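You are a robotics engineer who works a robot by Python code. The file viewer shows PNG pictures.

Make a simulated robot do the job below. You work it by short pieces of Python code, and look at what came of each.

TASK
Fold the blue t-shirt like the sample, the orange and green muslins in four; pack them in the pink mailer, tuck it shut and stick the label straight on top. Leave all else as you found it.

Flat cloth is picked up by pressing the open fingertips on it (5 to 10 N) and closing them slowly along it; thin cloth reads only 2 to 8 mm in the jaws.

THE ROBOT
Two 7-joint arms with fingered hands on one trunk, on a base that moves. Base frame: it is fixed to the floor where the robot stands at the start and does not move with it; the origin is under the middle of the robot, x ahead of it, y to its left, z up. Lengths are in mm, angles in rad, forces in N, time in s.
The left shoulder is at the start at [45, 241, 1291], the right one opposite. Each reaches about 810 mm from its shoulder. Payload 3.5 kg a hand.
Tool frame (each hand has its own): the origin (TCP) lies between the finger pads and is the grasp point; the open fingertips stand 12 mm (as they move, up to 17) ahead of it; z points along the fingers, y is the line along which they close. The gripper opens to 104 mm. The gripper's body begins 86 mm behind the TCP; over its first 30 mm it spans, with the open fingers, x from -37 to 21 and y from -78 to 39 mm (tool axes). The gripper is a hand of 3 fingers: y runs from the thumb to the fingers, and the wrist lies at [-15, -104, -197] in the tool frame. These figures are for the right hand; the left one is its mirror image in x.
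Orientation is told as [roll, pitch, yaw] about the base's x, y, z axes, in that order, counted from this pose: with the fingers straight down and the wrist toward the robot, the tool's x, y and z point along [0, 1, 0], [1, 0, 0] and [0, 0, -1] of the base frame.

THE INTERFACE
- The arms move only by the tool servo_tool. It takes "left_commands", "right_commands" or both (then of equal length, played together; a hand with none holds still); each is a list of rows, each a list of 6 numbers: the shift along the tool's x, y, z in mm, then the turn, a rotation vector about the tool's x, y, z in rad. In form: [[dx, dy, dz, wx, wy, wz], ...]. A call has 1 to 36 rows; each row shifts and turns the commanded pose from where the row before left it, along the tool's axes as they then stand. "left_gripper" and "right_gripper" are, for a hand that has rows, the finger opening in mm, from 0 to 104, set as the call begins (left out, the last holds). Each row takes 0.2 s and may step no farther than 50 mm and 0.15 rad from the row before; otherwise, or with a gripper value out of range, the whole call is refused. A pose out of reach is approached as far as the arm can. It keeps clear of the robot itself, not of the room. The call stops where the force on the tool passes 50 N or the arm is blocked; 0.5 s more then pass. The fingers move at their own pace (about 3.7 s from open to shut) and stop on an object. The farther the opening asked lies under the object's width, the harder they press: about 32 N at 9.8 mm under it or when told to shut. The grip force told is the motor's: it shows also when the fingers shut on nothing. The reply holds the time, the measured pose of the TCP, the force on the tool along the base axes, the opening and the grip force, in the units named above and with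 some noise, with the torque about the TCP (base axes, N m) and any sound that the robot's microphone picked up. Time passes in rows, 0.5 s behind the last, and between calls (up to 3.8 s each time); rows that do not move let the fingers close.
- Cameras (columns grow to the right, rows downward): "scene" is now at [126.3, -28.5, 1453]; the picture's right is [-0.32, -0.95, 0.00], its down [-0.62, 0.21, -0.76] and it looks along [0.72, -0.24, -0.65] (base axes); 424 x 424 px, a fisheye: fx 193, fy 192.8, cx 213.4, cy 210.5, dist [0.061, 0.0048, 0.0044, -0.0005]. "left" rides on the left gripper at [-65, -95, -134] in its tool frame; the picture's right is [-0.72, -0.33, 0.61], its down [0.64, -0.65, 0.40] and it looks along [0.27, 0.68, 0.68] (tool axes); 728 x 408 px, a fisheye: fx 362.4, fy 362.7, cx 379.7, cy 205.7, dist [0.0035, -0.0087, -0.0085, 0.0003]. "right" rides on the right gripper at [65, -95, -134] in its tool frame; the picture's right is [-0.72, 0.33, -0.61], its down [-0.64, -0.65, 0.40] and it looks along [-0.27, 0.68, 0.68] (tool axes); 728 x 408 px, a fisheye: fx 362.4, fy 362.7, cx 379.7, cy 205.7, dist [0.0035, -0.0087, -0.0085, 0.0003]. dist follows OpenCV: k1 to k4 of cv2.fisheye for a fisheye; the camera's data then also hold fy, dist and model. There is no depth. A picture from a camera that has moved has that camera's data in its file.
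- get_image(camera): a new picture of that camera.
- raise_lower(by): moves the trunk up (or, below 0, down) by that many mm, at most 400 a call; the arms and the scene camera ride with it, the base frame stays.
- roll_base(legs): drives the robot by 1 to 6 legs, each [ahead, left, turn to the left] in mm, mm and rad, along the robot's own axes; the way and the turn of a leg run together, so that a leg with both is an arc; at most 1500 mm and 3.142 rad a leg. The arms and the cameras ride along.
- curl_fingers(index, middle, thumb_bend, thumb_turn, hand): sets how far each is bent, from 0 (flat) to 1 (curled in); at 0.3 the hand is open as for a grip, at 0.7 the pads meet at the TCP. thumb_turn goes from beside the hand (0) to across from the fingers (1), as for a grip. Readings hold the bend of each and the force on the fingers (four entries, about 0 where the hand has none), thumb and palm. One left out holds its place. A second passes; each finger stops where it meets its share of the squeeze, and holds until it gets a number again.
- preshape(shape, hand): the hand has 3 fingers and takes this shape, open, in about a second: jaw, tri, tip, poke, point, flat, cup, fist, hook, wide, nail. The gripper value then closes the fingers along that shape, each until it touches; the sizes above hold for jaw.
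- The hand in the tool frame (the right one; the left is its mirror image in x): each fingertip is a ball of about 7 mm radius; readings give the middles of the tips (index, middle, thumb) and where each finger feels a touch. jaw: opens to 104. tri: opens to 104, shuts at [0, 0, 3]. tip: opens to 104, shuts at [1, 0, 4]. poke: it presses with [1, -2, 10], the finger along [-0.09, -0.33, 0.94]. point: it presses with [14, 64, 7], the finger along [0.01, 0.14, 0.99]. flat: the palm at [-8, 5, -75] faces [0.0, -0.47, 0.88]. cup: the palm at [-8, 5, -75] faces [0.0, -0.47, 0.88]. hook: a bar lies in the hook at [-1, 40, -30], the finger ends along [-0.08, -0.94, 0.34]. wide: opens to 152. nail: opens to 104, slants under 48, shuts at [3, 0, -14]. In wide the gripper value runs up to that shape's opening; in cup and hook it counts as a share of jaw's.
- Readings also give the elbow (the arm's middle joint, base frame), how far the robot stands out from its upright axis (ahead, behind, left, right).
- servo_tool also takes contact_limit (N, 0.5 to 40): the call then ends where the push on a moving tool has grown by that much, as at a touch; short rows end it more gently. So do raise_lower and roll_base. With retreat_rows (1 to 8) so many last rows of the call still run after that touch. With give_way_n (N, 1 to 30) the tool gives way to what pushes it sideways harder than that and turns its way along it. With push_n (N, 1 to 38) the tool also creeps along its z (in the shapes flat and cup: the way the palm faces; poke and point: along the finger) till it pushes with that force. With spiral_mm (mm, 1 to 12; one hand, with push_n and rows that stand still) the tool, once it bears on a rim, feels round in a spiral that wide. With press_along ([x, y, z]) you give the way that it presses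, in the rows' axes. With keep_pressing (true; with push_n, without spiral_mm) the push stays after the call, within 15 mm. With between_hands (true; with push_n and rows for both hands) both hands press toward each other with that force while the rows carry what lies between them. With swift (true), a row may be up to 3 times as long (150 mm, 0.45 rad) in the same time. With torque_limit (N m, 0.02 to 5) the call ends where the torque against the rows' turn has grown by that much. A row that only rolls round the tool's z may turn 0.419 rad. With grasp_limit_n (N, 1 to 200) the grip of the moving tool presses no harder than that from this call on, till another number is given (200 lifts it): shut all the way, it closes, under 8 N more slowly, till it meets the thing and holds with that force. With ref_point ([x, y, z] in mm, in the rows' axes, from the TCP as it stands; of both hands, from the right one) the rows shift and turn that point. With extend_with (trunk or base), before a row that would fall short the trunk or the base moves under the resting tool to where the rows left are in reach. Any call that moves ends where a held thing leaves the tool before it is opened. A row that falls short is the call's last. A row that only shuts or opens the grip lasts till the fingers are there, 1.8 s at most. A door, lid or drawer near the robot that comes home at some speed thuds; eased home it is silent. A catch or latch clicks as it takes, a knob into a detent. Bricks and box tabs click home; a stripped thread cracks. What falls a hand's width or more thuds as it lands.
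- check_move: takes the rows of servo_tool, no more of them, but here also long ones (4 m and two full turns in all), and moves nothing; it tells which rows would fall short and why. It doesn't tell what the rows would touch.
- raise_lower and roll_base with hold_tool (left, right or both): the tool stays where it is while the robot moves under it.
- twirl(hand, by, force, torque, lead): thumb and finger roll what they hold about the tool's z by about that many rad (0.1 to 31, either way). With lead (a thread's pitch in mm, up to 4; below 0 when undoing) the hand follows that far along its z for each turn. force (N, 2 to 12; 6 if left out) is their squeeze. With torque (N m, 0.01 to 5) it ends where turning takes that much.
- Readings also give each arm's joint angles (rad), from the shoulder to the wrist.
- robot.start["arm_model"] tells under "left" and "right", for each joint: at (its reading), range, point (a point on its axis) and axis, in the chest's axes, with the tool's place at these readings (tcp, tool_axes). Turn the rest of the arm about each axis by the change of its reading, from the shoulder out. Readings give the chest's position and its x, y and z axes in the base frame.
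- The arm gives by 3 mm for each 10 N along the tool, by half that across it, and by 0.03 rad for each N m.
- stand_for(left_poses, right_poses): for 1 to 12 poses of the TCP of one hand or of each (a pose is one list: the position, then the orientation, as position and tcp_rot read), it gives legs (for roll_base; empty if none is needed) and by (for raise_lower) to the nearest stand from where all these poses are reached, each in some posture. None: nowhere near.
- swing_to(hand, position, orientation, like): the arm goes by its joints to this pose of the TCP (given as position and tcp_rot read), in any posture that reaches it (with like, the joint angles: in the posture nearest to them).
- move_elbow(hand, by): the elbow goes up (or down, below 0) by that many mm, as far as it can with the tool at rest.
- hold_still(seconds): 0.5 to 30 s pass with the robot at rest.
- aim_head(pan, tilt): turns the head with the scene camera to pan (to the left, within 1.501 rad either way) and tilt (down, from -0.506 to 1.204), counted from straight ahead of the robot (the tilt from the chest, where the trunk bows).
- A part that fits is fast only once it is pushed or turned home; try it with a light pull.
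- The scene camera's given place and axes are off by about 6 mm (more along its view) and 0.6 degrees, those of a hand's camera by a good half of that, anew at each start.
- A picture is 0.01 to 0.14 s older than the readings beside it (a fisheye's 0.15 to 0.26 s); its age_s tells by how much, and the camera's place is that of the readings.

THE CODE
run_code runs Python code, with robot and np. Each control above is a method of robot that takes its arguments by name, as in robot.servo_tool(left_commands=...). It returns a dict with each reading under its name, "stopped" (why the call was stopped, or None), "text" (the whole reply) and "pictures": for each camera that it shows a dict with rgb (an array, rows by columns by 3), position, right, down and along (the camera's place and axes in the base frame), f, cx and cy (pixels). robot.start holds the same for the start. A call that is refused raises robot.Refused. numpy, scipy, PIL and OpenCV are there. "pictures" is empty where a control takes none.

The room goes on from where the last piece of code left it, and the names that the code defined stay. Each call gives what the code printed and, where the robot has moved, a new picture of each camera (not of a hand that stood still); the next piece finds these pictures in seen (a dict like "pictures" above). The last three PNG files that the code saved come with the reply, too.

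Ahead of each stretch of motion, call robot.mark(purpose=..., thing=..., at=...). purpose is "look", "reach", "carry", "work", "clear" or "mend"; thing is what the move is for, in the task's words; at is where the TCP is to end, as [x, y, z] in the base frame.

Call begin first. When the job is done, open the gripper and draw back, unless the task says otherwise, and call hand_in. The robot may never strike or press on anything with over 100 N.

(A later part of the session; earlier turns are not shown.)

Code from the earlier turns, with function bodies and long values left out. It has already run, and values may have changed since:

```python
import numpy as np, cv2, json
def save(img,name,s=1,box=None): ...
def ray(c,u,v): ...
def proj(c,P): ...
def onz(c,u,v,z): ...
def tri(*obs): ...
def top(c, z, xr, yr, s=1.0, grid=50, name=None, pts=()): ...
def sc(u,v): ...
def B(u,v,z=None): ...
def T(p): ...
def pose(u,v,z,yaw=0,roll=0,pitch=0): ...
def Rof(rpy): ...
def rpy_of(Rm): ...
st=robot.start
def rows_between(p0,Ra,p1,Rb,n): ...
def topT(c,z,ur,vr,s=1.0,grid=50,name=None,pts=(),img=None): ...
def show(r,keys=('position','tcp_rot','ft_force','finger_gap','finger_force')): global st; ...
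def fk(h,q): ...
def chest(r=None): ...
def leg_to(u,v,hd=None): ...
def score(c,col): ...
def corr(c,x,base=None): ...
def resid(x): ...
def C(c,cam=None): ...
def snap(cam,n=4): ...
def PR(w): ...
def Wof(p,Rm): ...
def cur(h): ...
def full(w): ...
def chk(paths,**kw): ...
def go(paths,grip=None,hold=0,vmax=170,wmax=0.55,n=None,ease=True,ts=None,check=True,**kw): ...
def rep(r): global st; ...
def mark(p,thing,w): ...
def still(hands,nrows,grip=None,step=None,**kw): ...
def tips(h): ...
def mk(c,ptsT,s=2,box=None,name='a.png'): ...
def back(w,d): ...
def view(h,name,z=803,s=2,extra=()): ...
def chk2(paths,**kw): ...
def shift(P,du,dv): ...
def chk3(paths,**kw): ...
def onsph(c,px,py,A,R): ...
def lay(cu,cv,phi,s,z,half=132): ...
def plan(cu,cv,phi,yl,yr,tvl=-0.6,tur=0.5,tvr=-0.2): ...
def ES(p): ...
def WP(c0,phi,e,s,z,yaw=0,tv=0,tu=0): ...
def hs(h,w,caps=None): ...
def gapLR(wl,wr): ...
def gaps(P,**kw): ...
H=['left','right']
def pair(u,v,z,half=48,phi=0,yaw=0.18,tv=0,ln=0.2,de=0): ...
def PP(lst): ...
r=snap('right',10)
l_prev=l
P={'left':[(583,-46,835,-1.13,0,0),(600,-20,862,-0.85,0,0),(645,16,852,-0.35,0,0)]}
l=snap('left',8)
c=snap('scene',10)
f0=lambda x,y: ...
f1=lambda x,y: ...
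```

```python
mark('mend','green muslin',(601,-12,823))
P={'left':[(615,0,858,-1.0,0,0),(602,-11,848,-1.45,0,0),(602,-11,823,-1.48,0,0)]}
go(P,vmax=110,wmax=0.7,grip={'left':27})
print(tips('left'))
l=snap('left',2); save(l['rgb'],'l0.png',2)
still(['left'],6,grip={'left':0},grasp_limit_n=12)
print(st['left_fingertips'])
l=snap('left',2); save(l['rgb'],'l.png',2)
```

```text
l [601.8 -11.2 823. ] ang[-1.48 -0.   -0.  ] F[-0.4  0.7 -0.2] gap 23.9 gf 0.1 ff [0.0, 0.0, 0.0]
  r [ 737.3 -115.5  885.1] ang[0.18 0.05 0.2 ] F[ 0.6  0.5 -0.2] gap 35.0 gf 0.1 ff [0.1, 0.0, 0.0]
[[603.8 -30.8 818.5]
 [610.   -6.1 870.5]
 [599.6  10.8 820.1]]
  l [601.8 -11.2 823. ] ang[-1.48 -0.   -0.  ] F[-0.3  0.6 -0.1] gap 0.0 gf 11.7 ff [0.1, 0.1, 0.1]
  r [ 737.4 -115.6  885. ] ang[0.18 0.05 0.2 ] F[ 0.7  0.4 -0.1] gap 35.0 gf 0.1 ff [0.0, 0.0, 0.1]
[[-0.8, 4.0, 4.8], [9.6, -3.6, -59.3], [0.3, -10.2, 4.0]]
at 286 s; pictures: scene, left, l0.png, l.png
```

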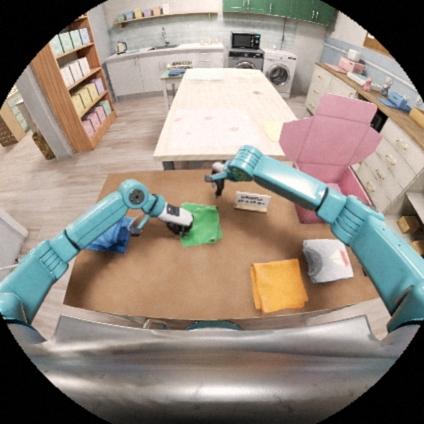

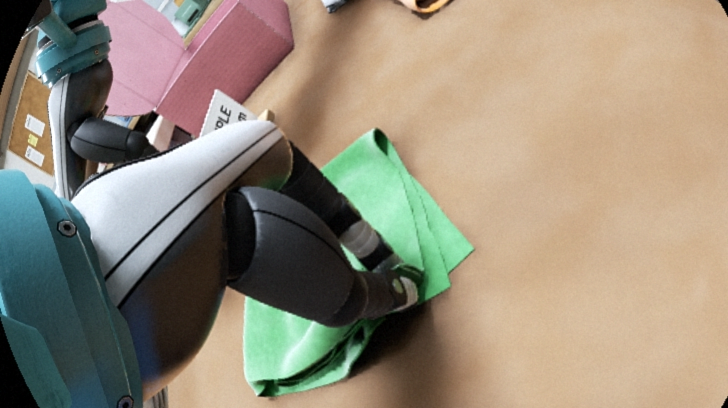

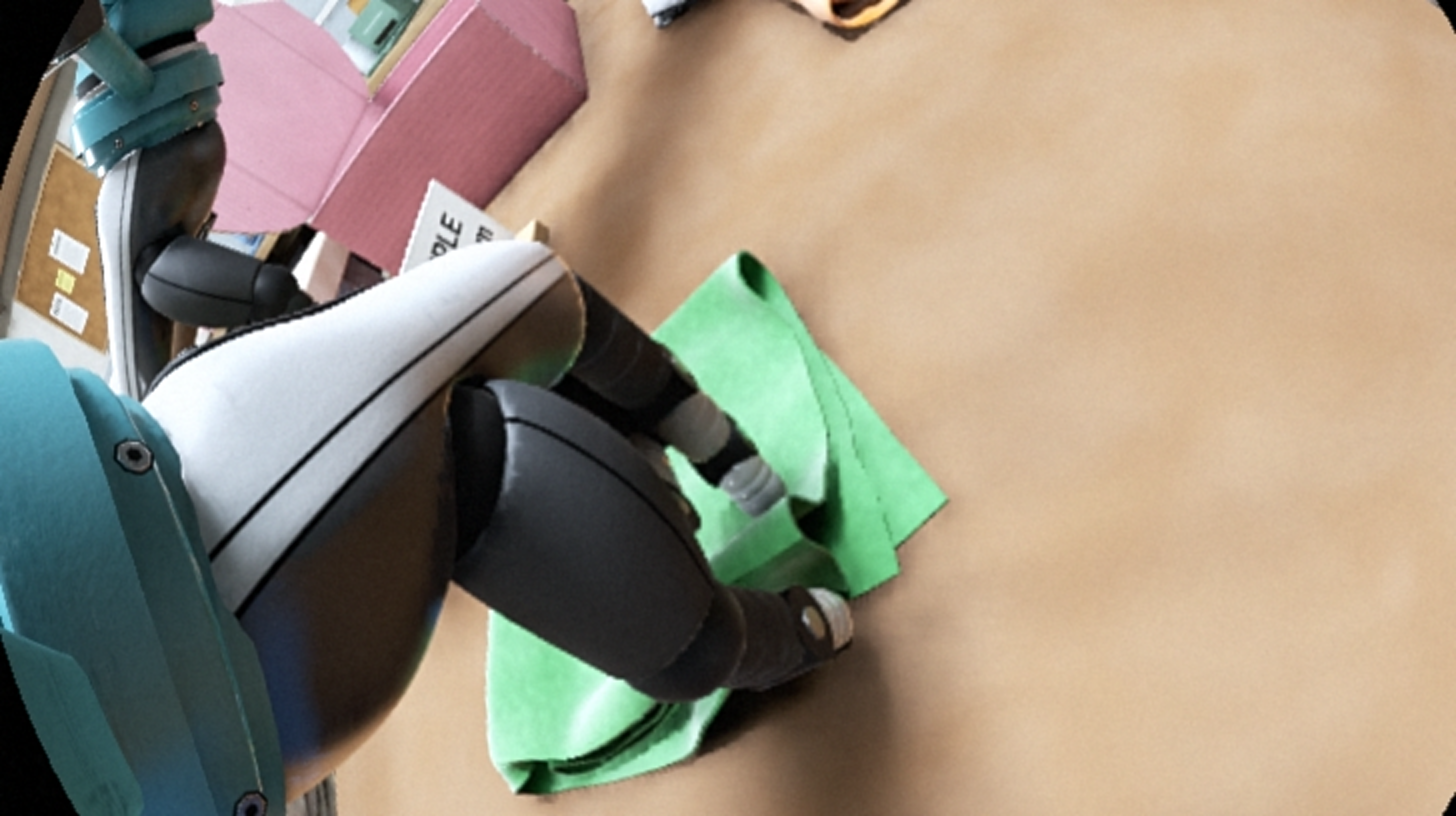

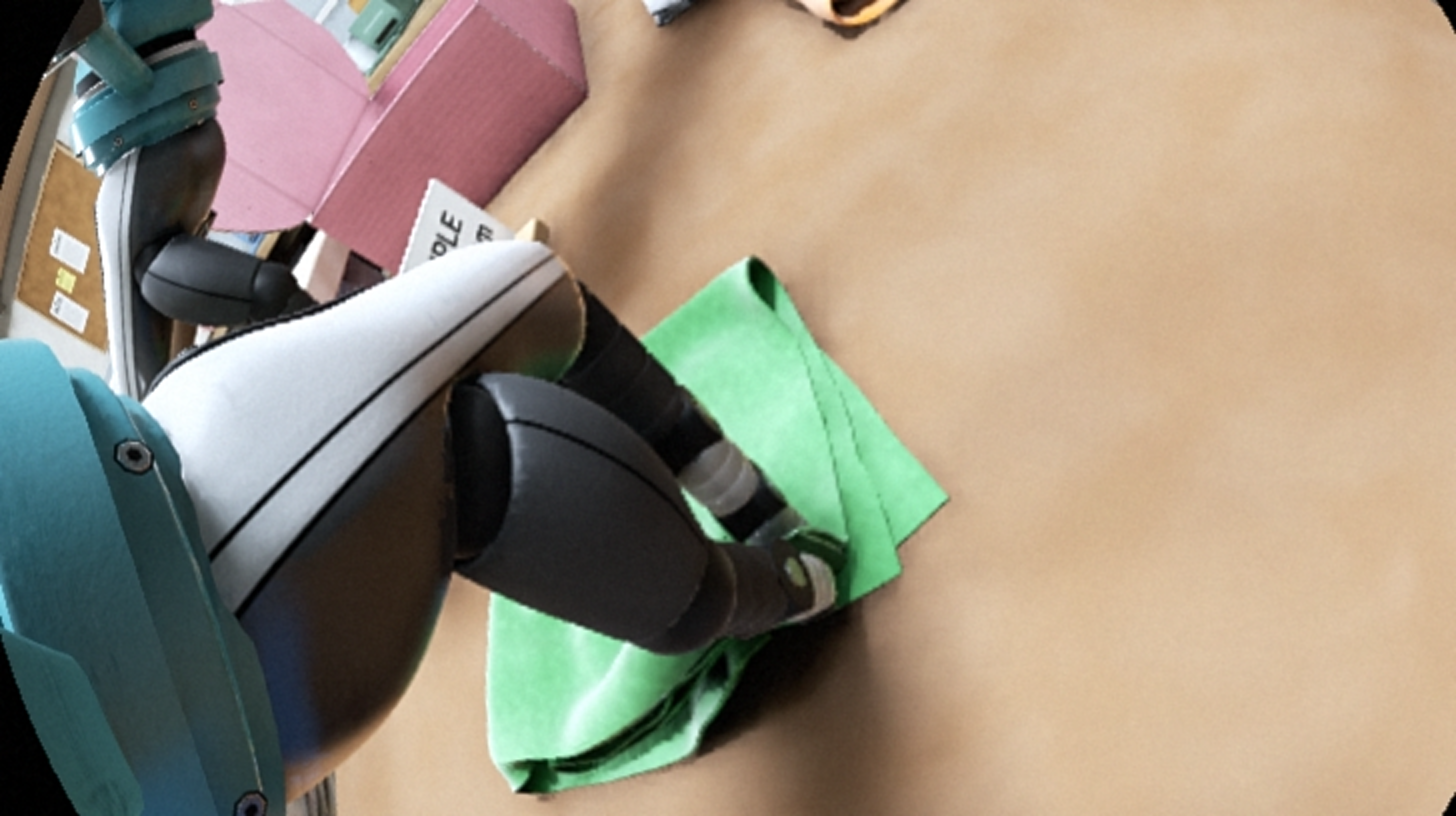

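```python
go({'left':[(592,-14,836,-1.45,0,0),(573,-20,843,-1.35,0,0)]},vmax=60)
l=snap('left',2); save(l['rgb'],'l0.png',2)
go({'left':[(573,-20,848,-1.35,0,0),(590,-12,880,-1.0,0,-0.05),(650,0,895,-0.45,0,-0.15)]},vmax=110,wmax=0.7,grip={'left':45},ts=[0.7,0.6,0.9])
l=snap('left',4); save(l['rgb'],'l.png',2)
c=snap('scene',8); topT(c,808,(520,800),(-200,80),3,grid=50,name='t.png')
```

```text
l [573.4 -20.4 843.8] ang[-1.35  0.   -0.  ] F[-0.1  0.7 -0.5] gap 0.0 gf 11.8 ff [0.0, 0.0, 0.0]
  r [ 737.4 -115.6  885. ] ang[0.18 0.05 0.2 ] F[ 0.4  0.5 -0.1] gap 35.0 gf 0.0 ff [0.1, 0.0, 0.0]
  l [649.8   0.4 894. ] ang[-0.45  0.   -0.15] F[0.3 1.3 0.8] gap 44.5 gf 0.0 ff [0.0, 0.1, 0.0]
  r [ 737.4 -115.5  885.1] ang[0.18 0.05 0.2 ] F[ 0.5  0.7 -0.1] gap 35.0 gf 0.0 ff [0.1, 0.0, 0.0]
at 292 s; pictures: scene, left, l0.png, l.png, t.png
```

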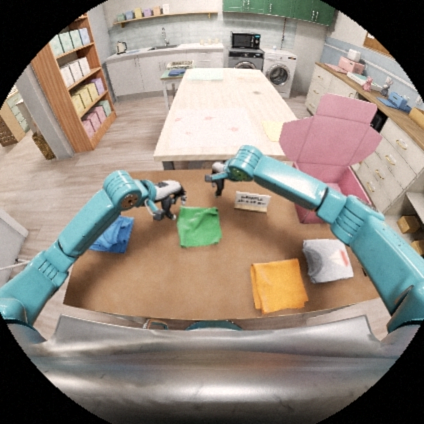

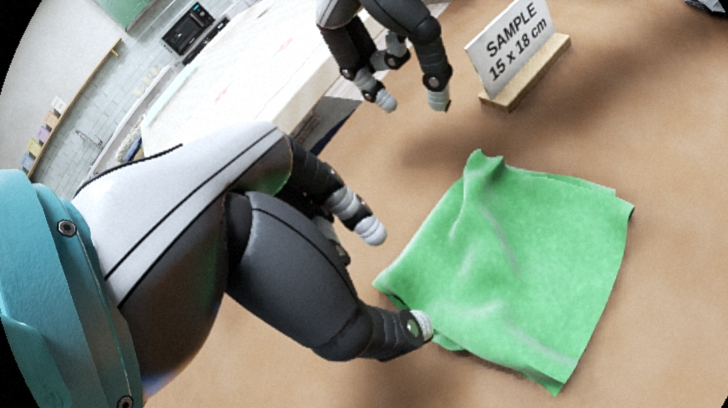

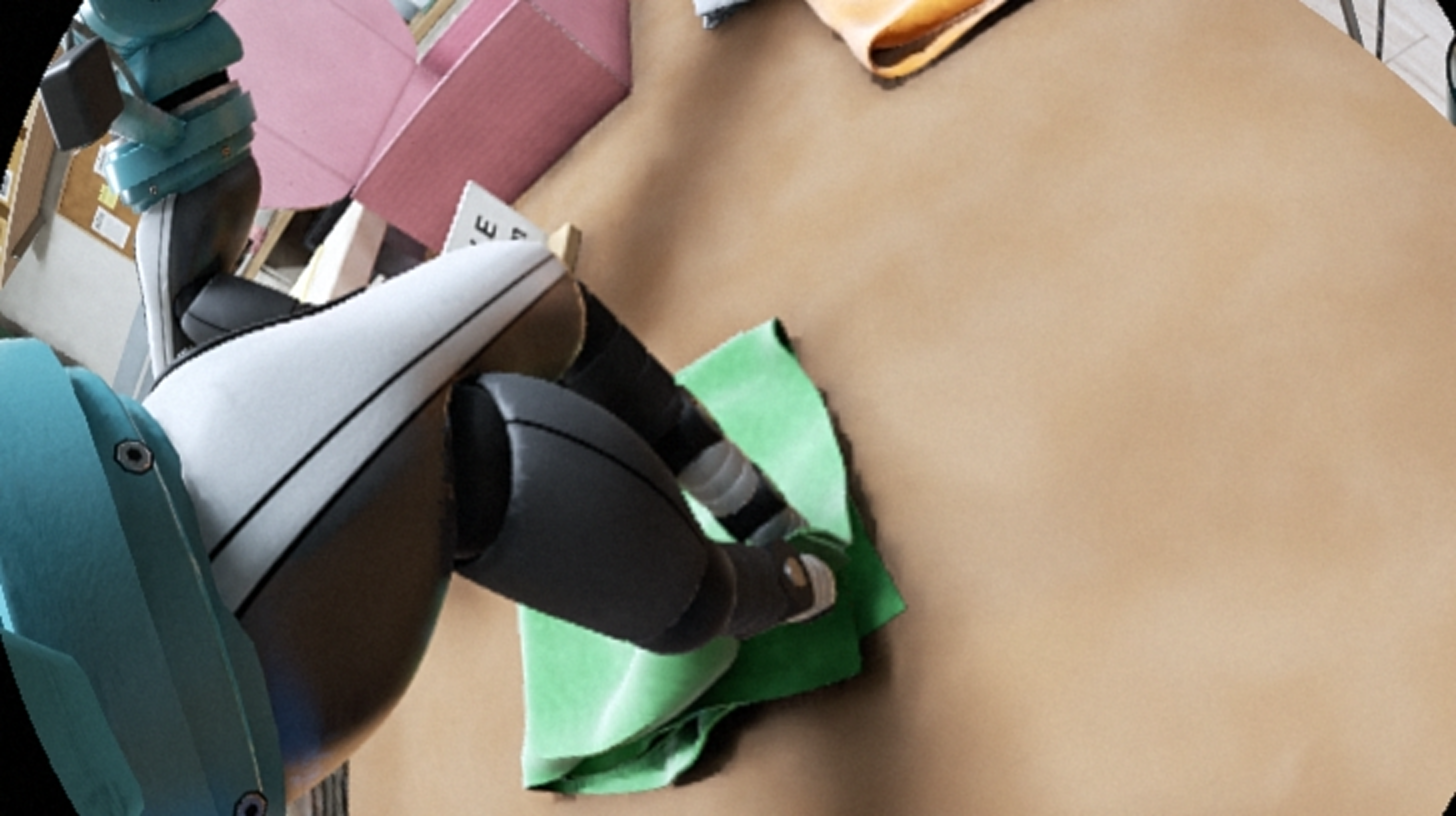

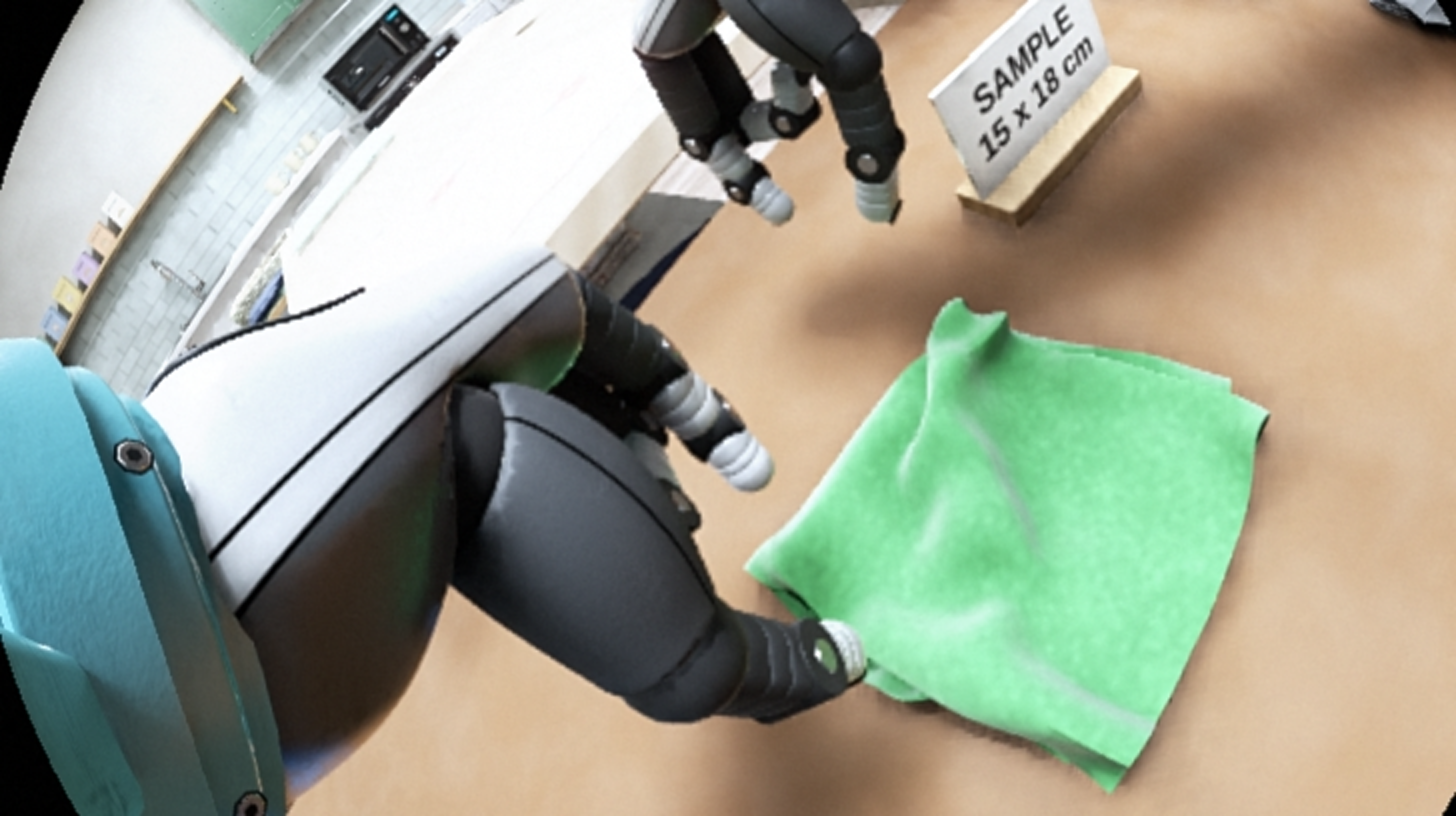

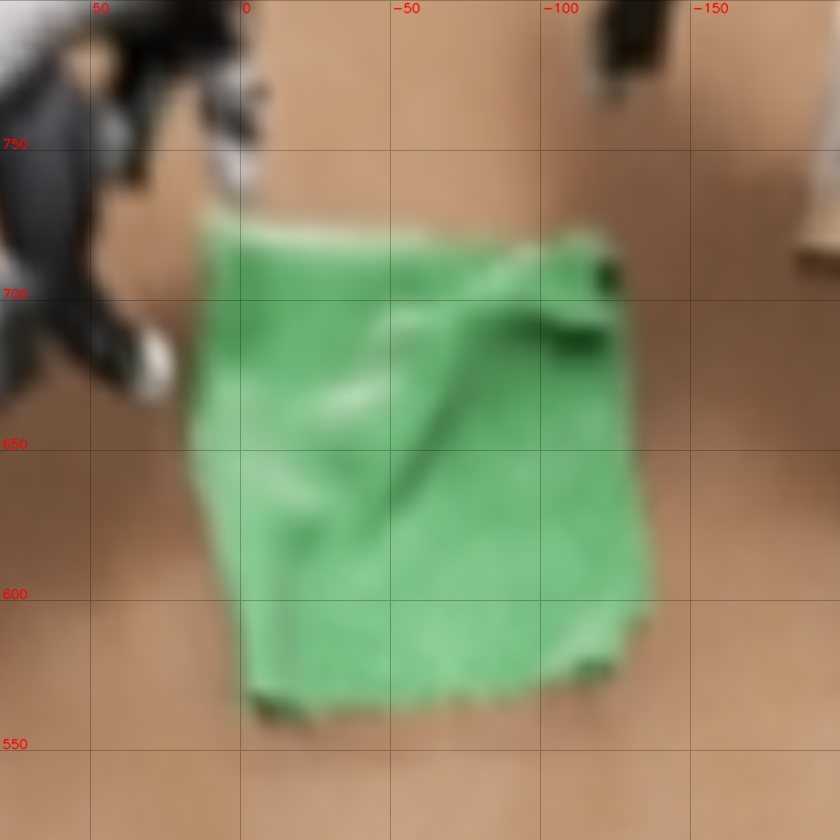

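```python
c=snap('scene',12); save(c['rgb'],'s.png',5,(250,40,424,330))
for nm,(x,y,z) in {'counter top a':(790,158,900),'counter top b':(960,270,900),'counter top c':(1055,352,900),'plinth a':(765,285,0),'plinth b':(1000,560,0)}.items():
    print(nm,T(onz(c,x/2.5,y/2.5,z)).round())
print(st['stands out'],st['robot x, y, heading'],T(np.r_[st['robot x, y, heading'][:2],0]))
```

```text
counter top a [ 3245. -1614.   900.]
counter top b [ 1796. -1704.   900.]
counter top c [ 1294. -1749.   900.]
plinth a [ 3344. -1742.     0.]
plinth b [ 1085. -2171.     0.]
[630.0, 240.0, 470.0, 370.0] [192.0, -41.8, 0.364] [ 163.3473 -109.2195    0.    ]
at 292 s; pictures: s.png
```

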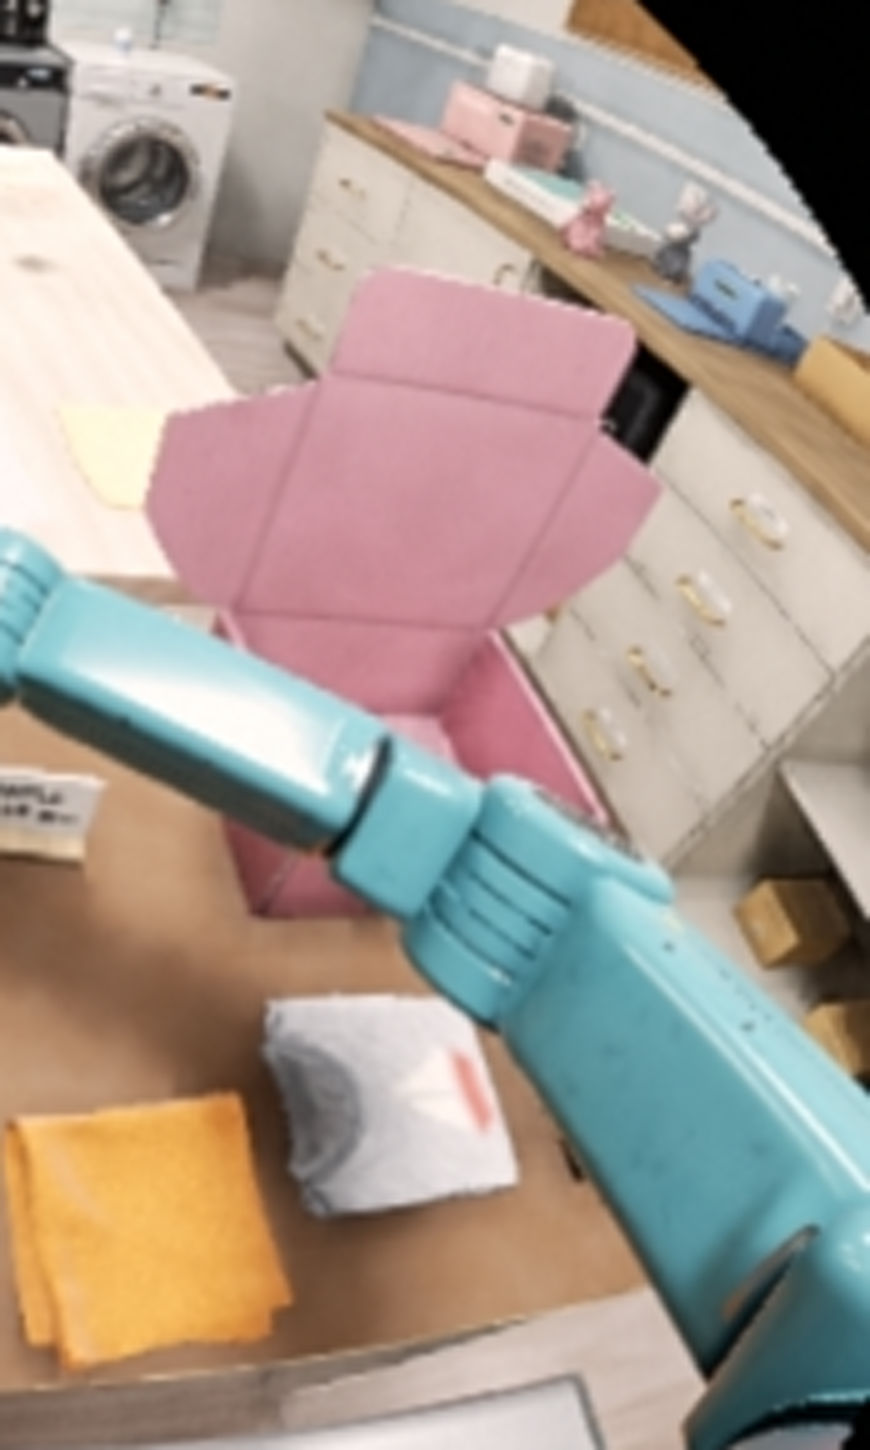

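```python
GL=(685.5,-9,814,-0.15,0,-0.2); GR=(680.5,-107,814,0.15,0,0.2)
P={'left':[(670,-2,870,-0.27,0,-0.18),back(GL,28)],'right':[(705,-114,870,0.17,0.02,0.2),back(GR,28)]}
print(gaps(P))
mark('reach','green muslin',GR[:3])
go(P,vmax=110,grip={'left':42,'right':42})
l=view('left','l.png',z=803,s=1.8); r=view('right','r.png',z=803,s=1.8)
topT(l,810,(540,760),(-160,40),4,grid=20,name='tl.png')
```

```text
[74, 77, 69, 41, 24, 19]
  l [684.9  -3.5 841. ] ang[-0.15 -0.   -0.2 ] F[-0.7  0.7  1. ] gap 42.6 gf 0.1 ff [0.0, 0.1, 0.0]
  r [ 680.9 -113.1  840.5] ang[ 0.15 -0.    0.19] F[0.5 0.5 0.1] gap 41.4 gf 0.1 ff [0.1, 0.1, 0.0]
left lands [[712.4, -13.3, 803.0], [656.4, -5.1, 803.0]]
right lands [[708.6, -103.2, 803.0], [651.5, -111.1, 803.0]]
at 294 s; pictures: scene, right, left, l.png, r.png, tl.png
```

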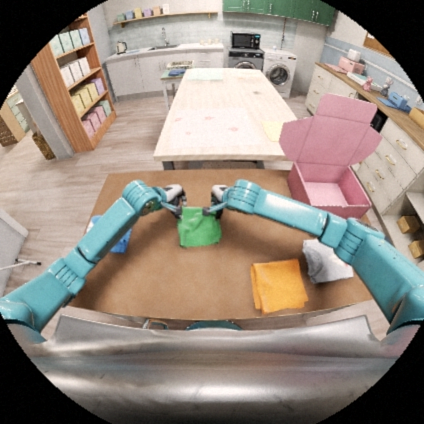

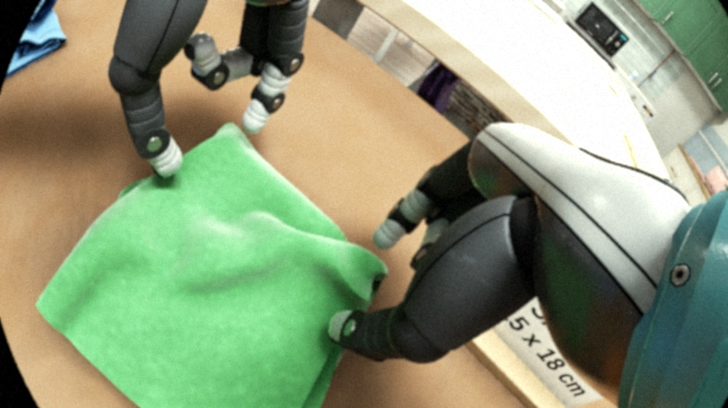

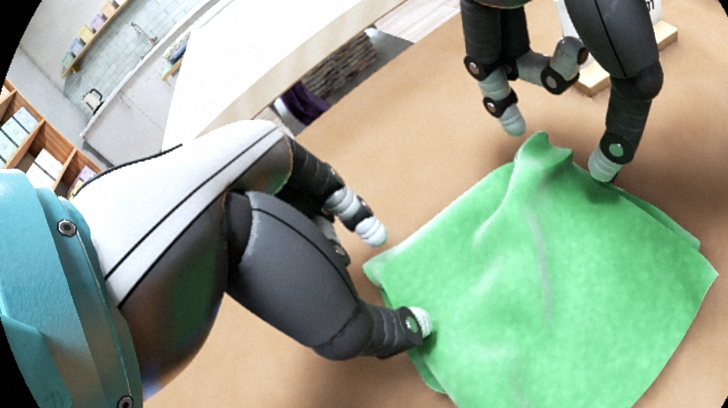

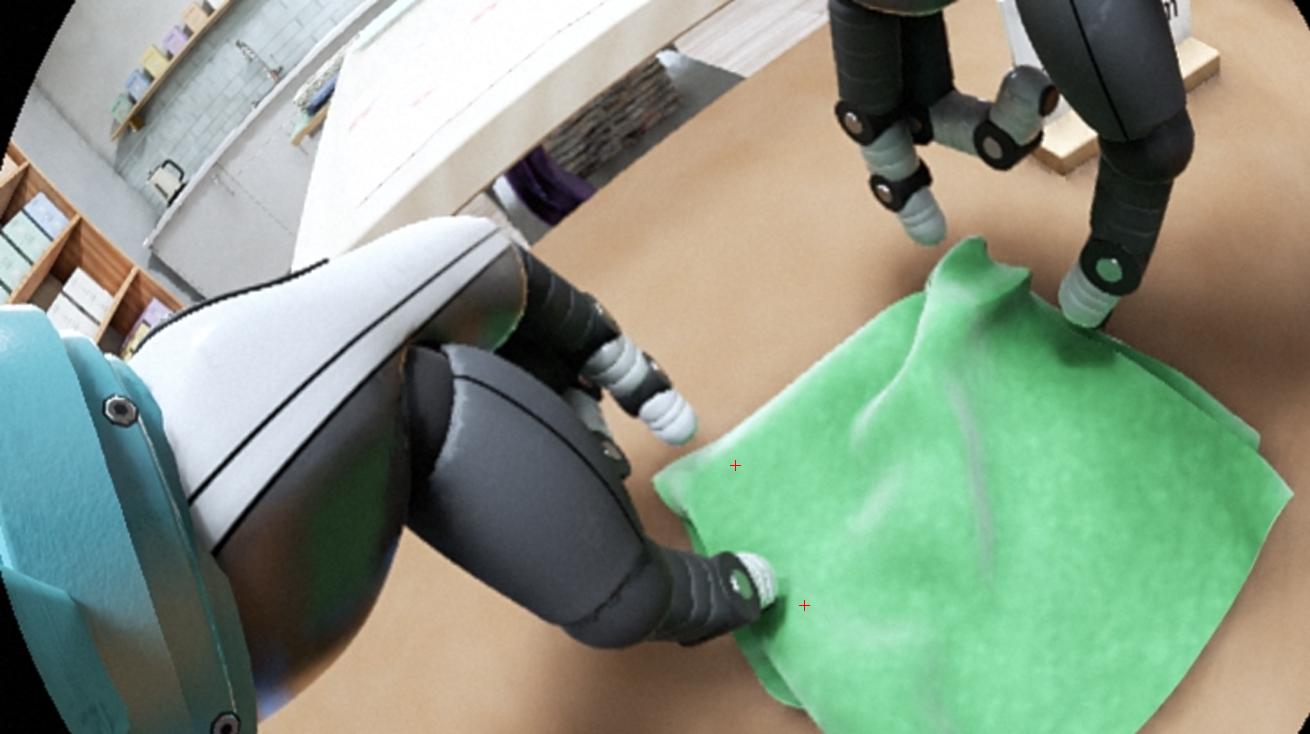

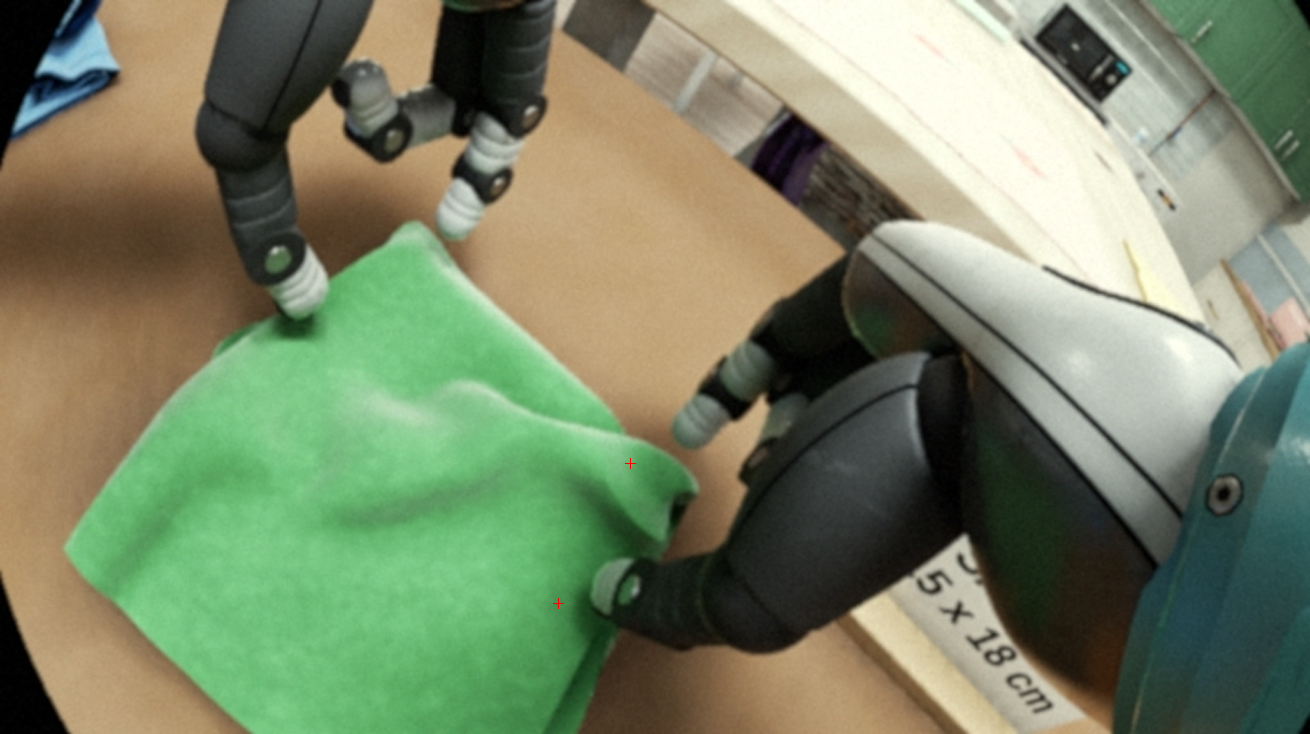

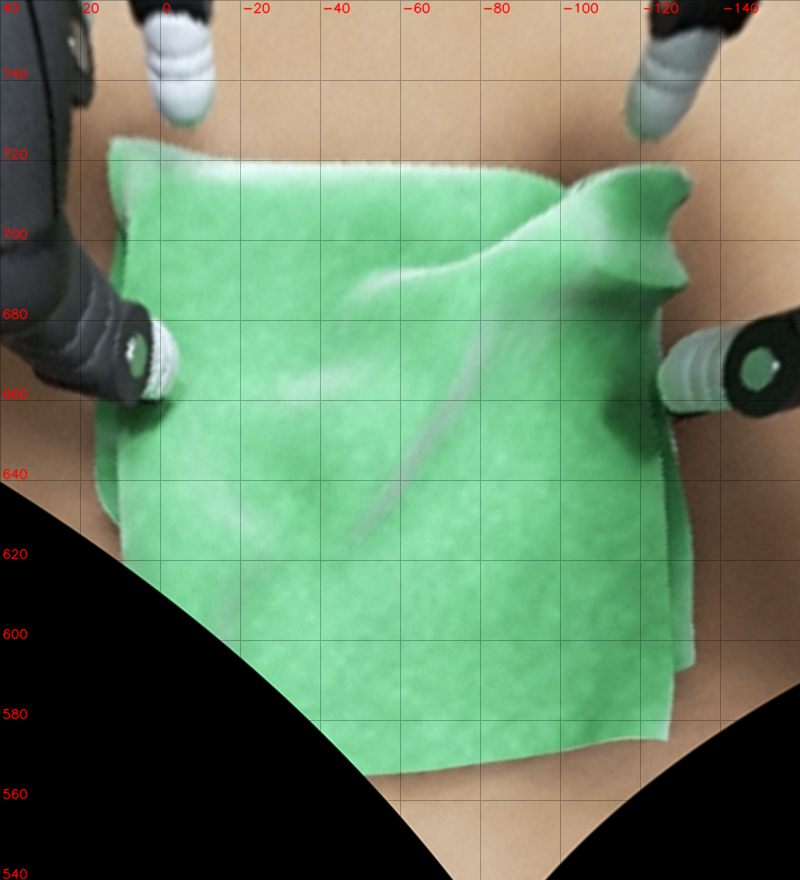

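```python
GL=(685.5,-9,814,-0.15,0,-0.2); GR=(679,-108,814,0.15,0,0.2)
go({'left':[back(GL,8)],'right':[back(GR,8)]},vmax=70)
still(H,5,step={h:[[0,0,4,0,0,0],[0,0,2,0,0,0]] for h in H},push_n=7)
print(tips('left')[[0,2]],tips('right')[[0,2]])
l=snap('left',2); save(l['rgb'],'l0.png',1.6)
still(H,11,grip={'left':0,'right':0},step={h:[[0,-2.7,0,0,0,0]]*7 for h in H},push_n=7,grasp_limit_n=13)
print(st['left_fingertips'],st['right_fingertips'])
l=snap('left',2); save(l['rgb'],'l.png',1.8); r=snap('right',2); save(r['rgb'],'r.png',1.8)
```

```text
l [686.7  -7.5 823.2] ang[-0.15  0.   -0.2 ] F[-0.5  1.1  0.8] gap 42.6 gf 0.0 ff [0.0, 0.0, 0.0]
  r [ 678.9 -109.1  822.4] ang[ 0.14 -0.    0.2 ] F[0.6 0.2 0.1] gap 41.4 gf 0.1 ff [0.0, 0.0, 0.0]
  l [686.4  -9.  815. ] ang[-0.15  0.01 -0.2 ] F[-1.   1.7  6.7] gap 42.9 gf 0.0 ff [0.0, 0.0, 0.0]
  r [ 679.2 -107.1  815. ] ang[ 0.15 -0.    0.2 ] F[-0.  -1.2  6.2] gap 43.3 gf 0.1 ff [0.0, 0.0, 0.1]
[[713.8 -12.9 812.6]
 [657.7  -4.9 811.9]] [[ 706.8 -102.8  812.1]
 [ 649.7 -110.2  811.3]]
  l [668.6  -6.8 815.3] ang[-0.15 -0.   -0.2 ] F[1.2 0.6 6.6] gap 0.0 gf 12.9 ff [0.0, 0.1, 0.0]
  r [ 661.7 -108.5  814.8] ang[ 0.15 -0.01  0.21] F[2.2 1.7 6.2] gap 3.8 gf 12.5 ff [0.1, 0.1, 0.0]
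[[-1.0, 8.4, 4.7], [9.2, -4.2, -49.2], [-0.9, -5.6, 3.6]] [[1.7, 8.1, 4.5], [-9.2, -4.4, -50.5], [0.0, -8.6, 2.1]]
at 300 s; pictures: scene, right, left, l0.png, l.png, r.png
```

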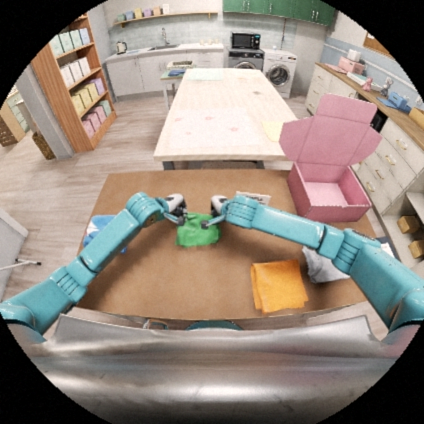

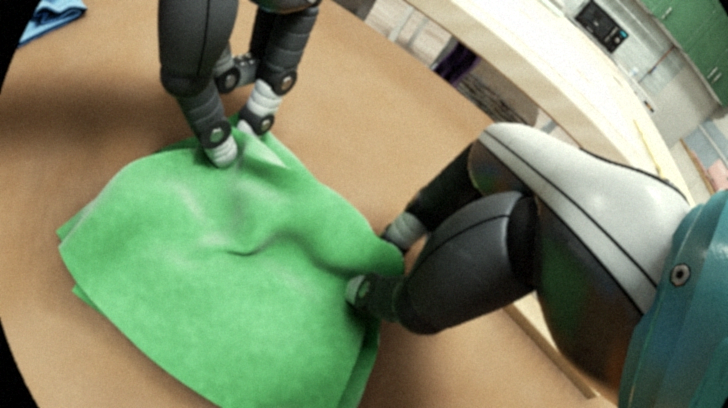

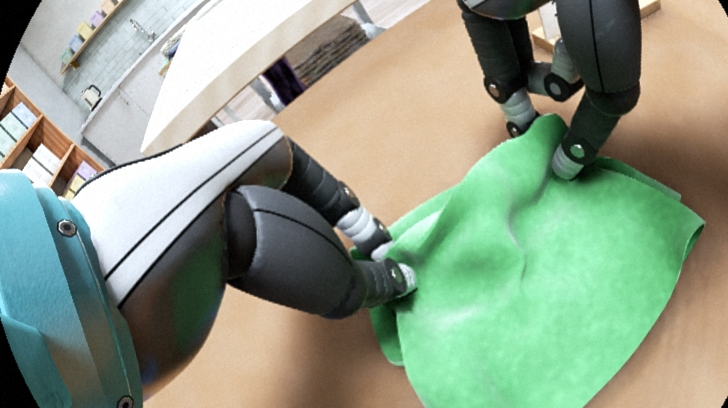

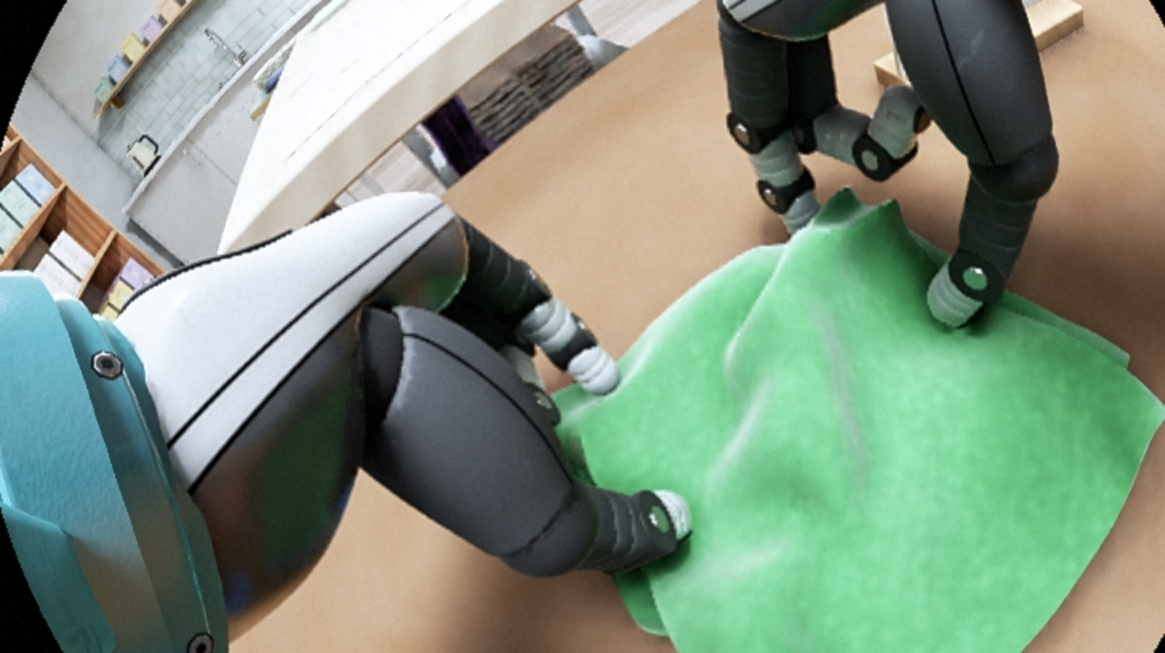

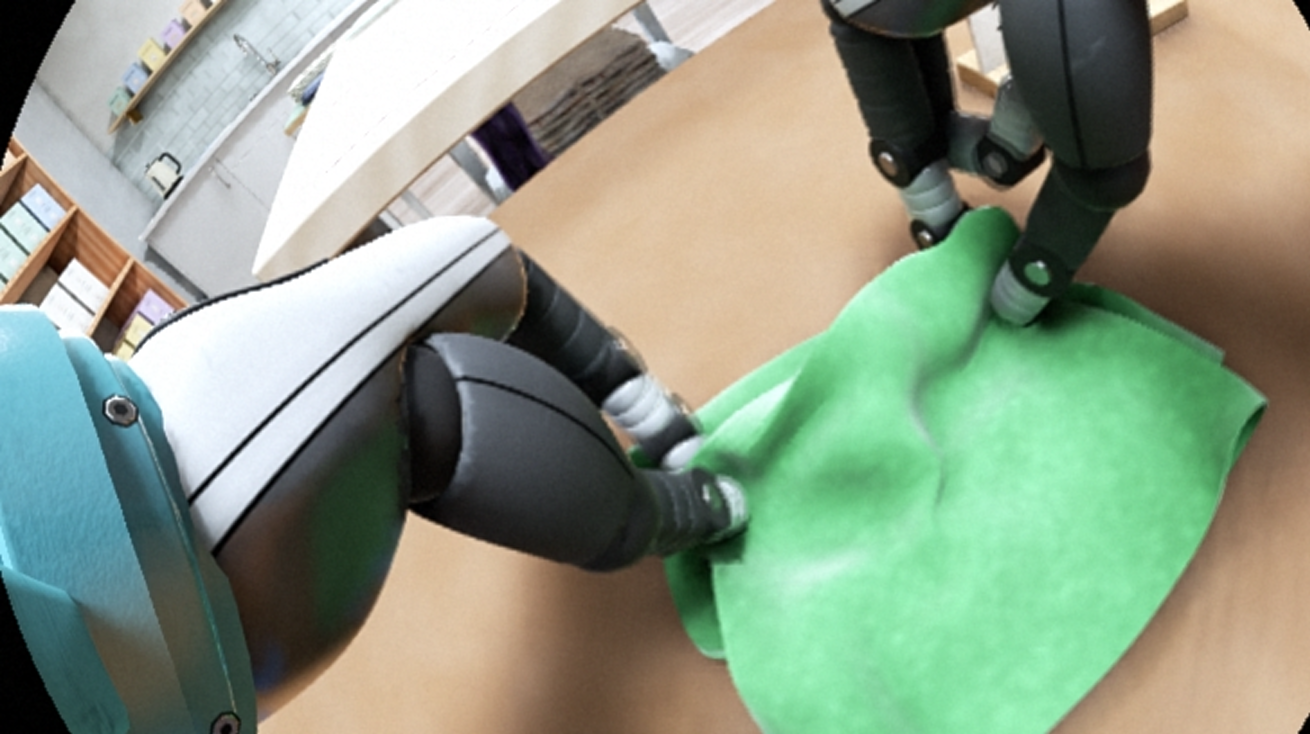

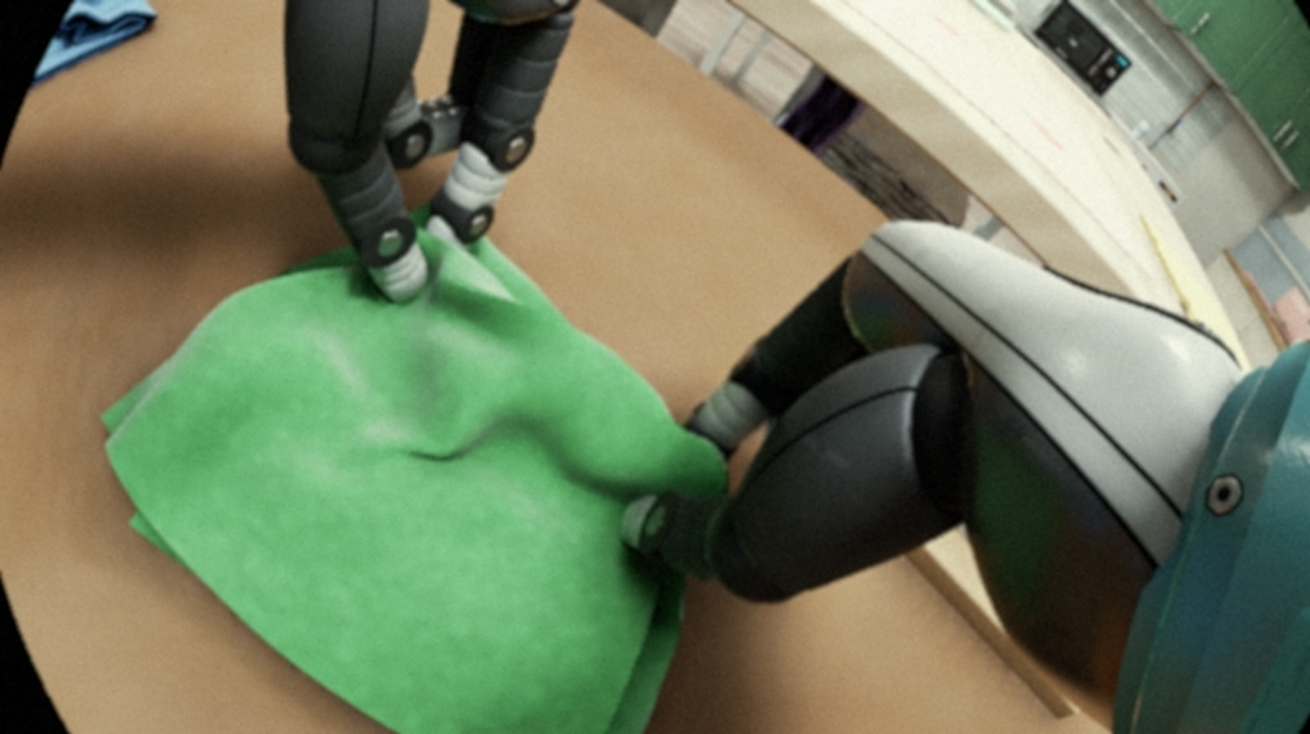

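```python
mark('carry','green muslin',(645,-110,880))
P={'left':[(652,-5,878,-0.16,-0.1,-0.2)],'right':[(646,-109,878,0.16,-0.1,0.2)]}
go(P,vmax=90)
l=snap('left',3); save(l['rgb'],'l.png',1.8); r=snap('right',3); save(r['rgb'],'r.png',1.8)
c=snap('scene',6); save(c['rgb'],'s.png',10,(155,175,245,265))
```

```text
l [651.2  -5.7 874.8] ang[-0.15 -0.1  -0.19] F[-0.6  0.2  0.6] gap 0.0 gf 12.8 ff [0.1, 0.1, 0.0]
  r [ 644.8 -110.2  874.6] ang[ 0.16 -0.09  0.19] F[ 0.6  0.6 -0.1] gap 3.8 gf 13.0 ff [0.1, 0.1, 0.0]
at 302 s; pictures: scene, right, left, l.png, r.png, s.png
```

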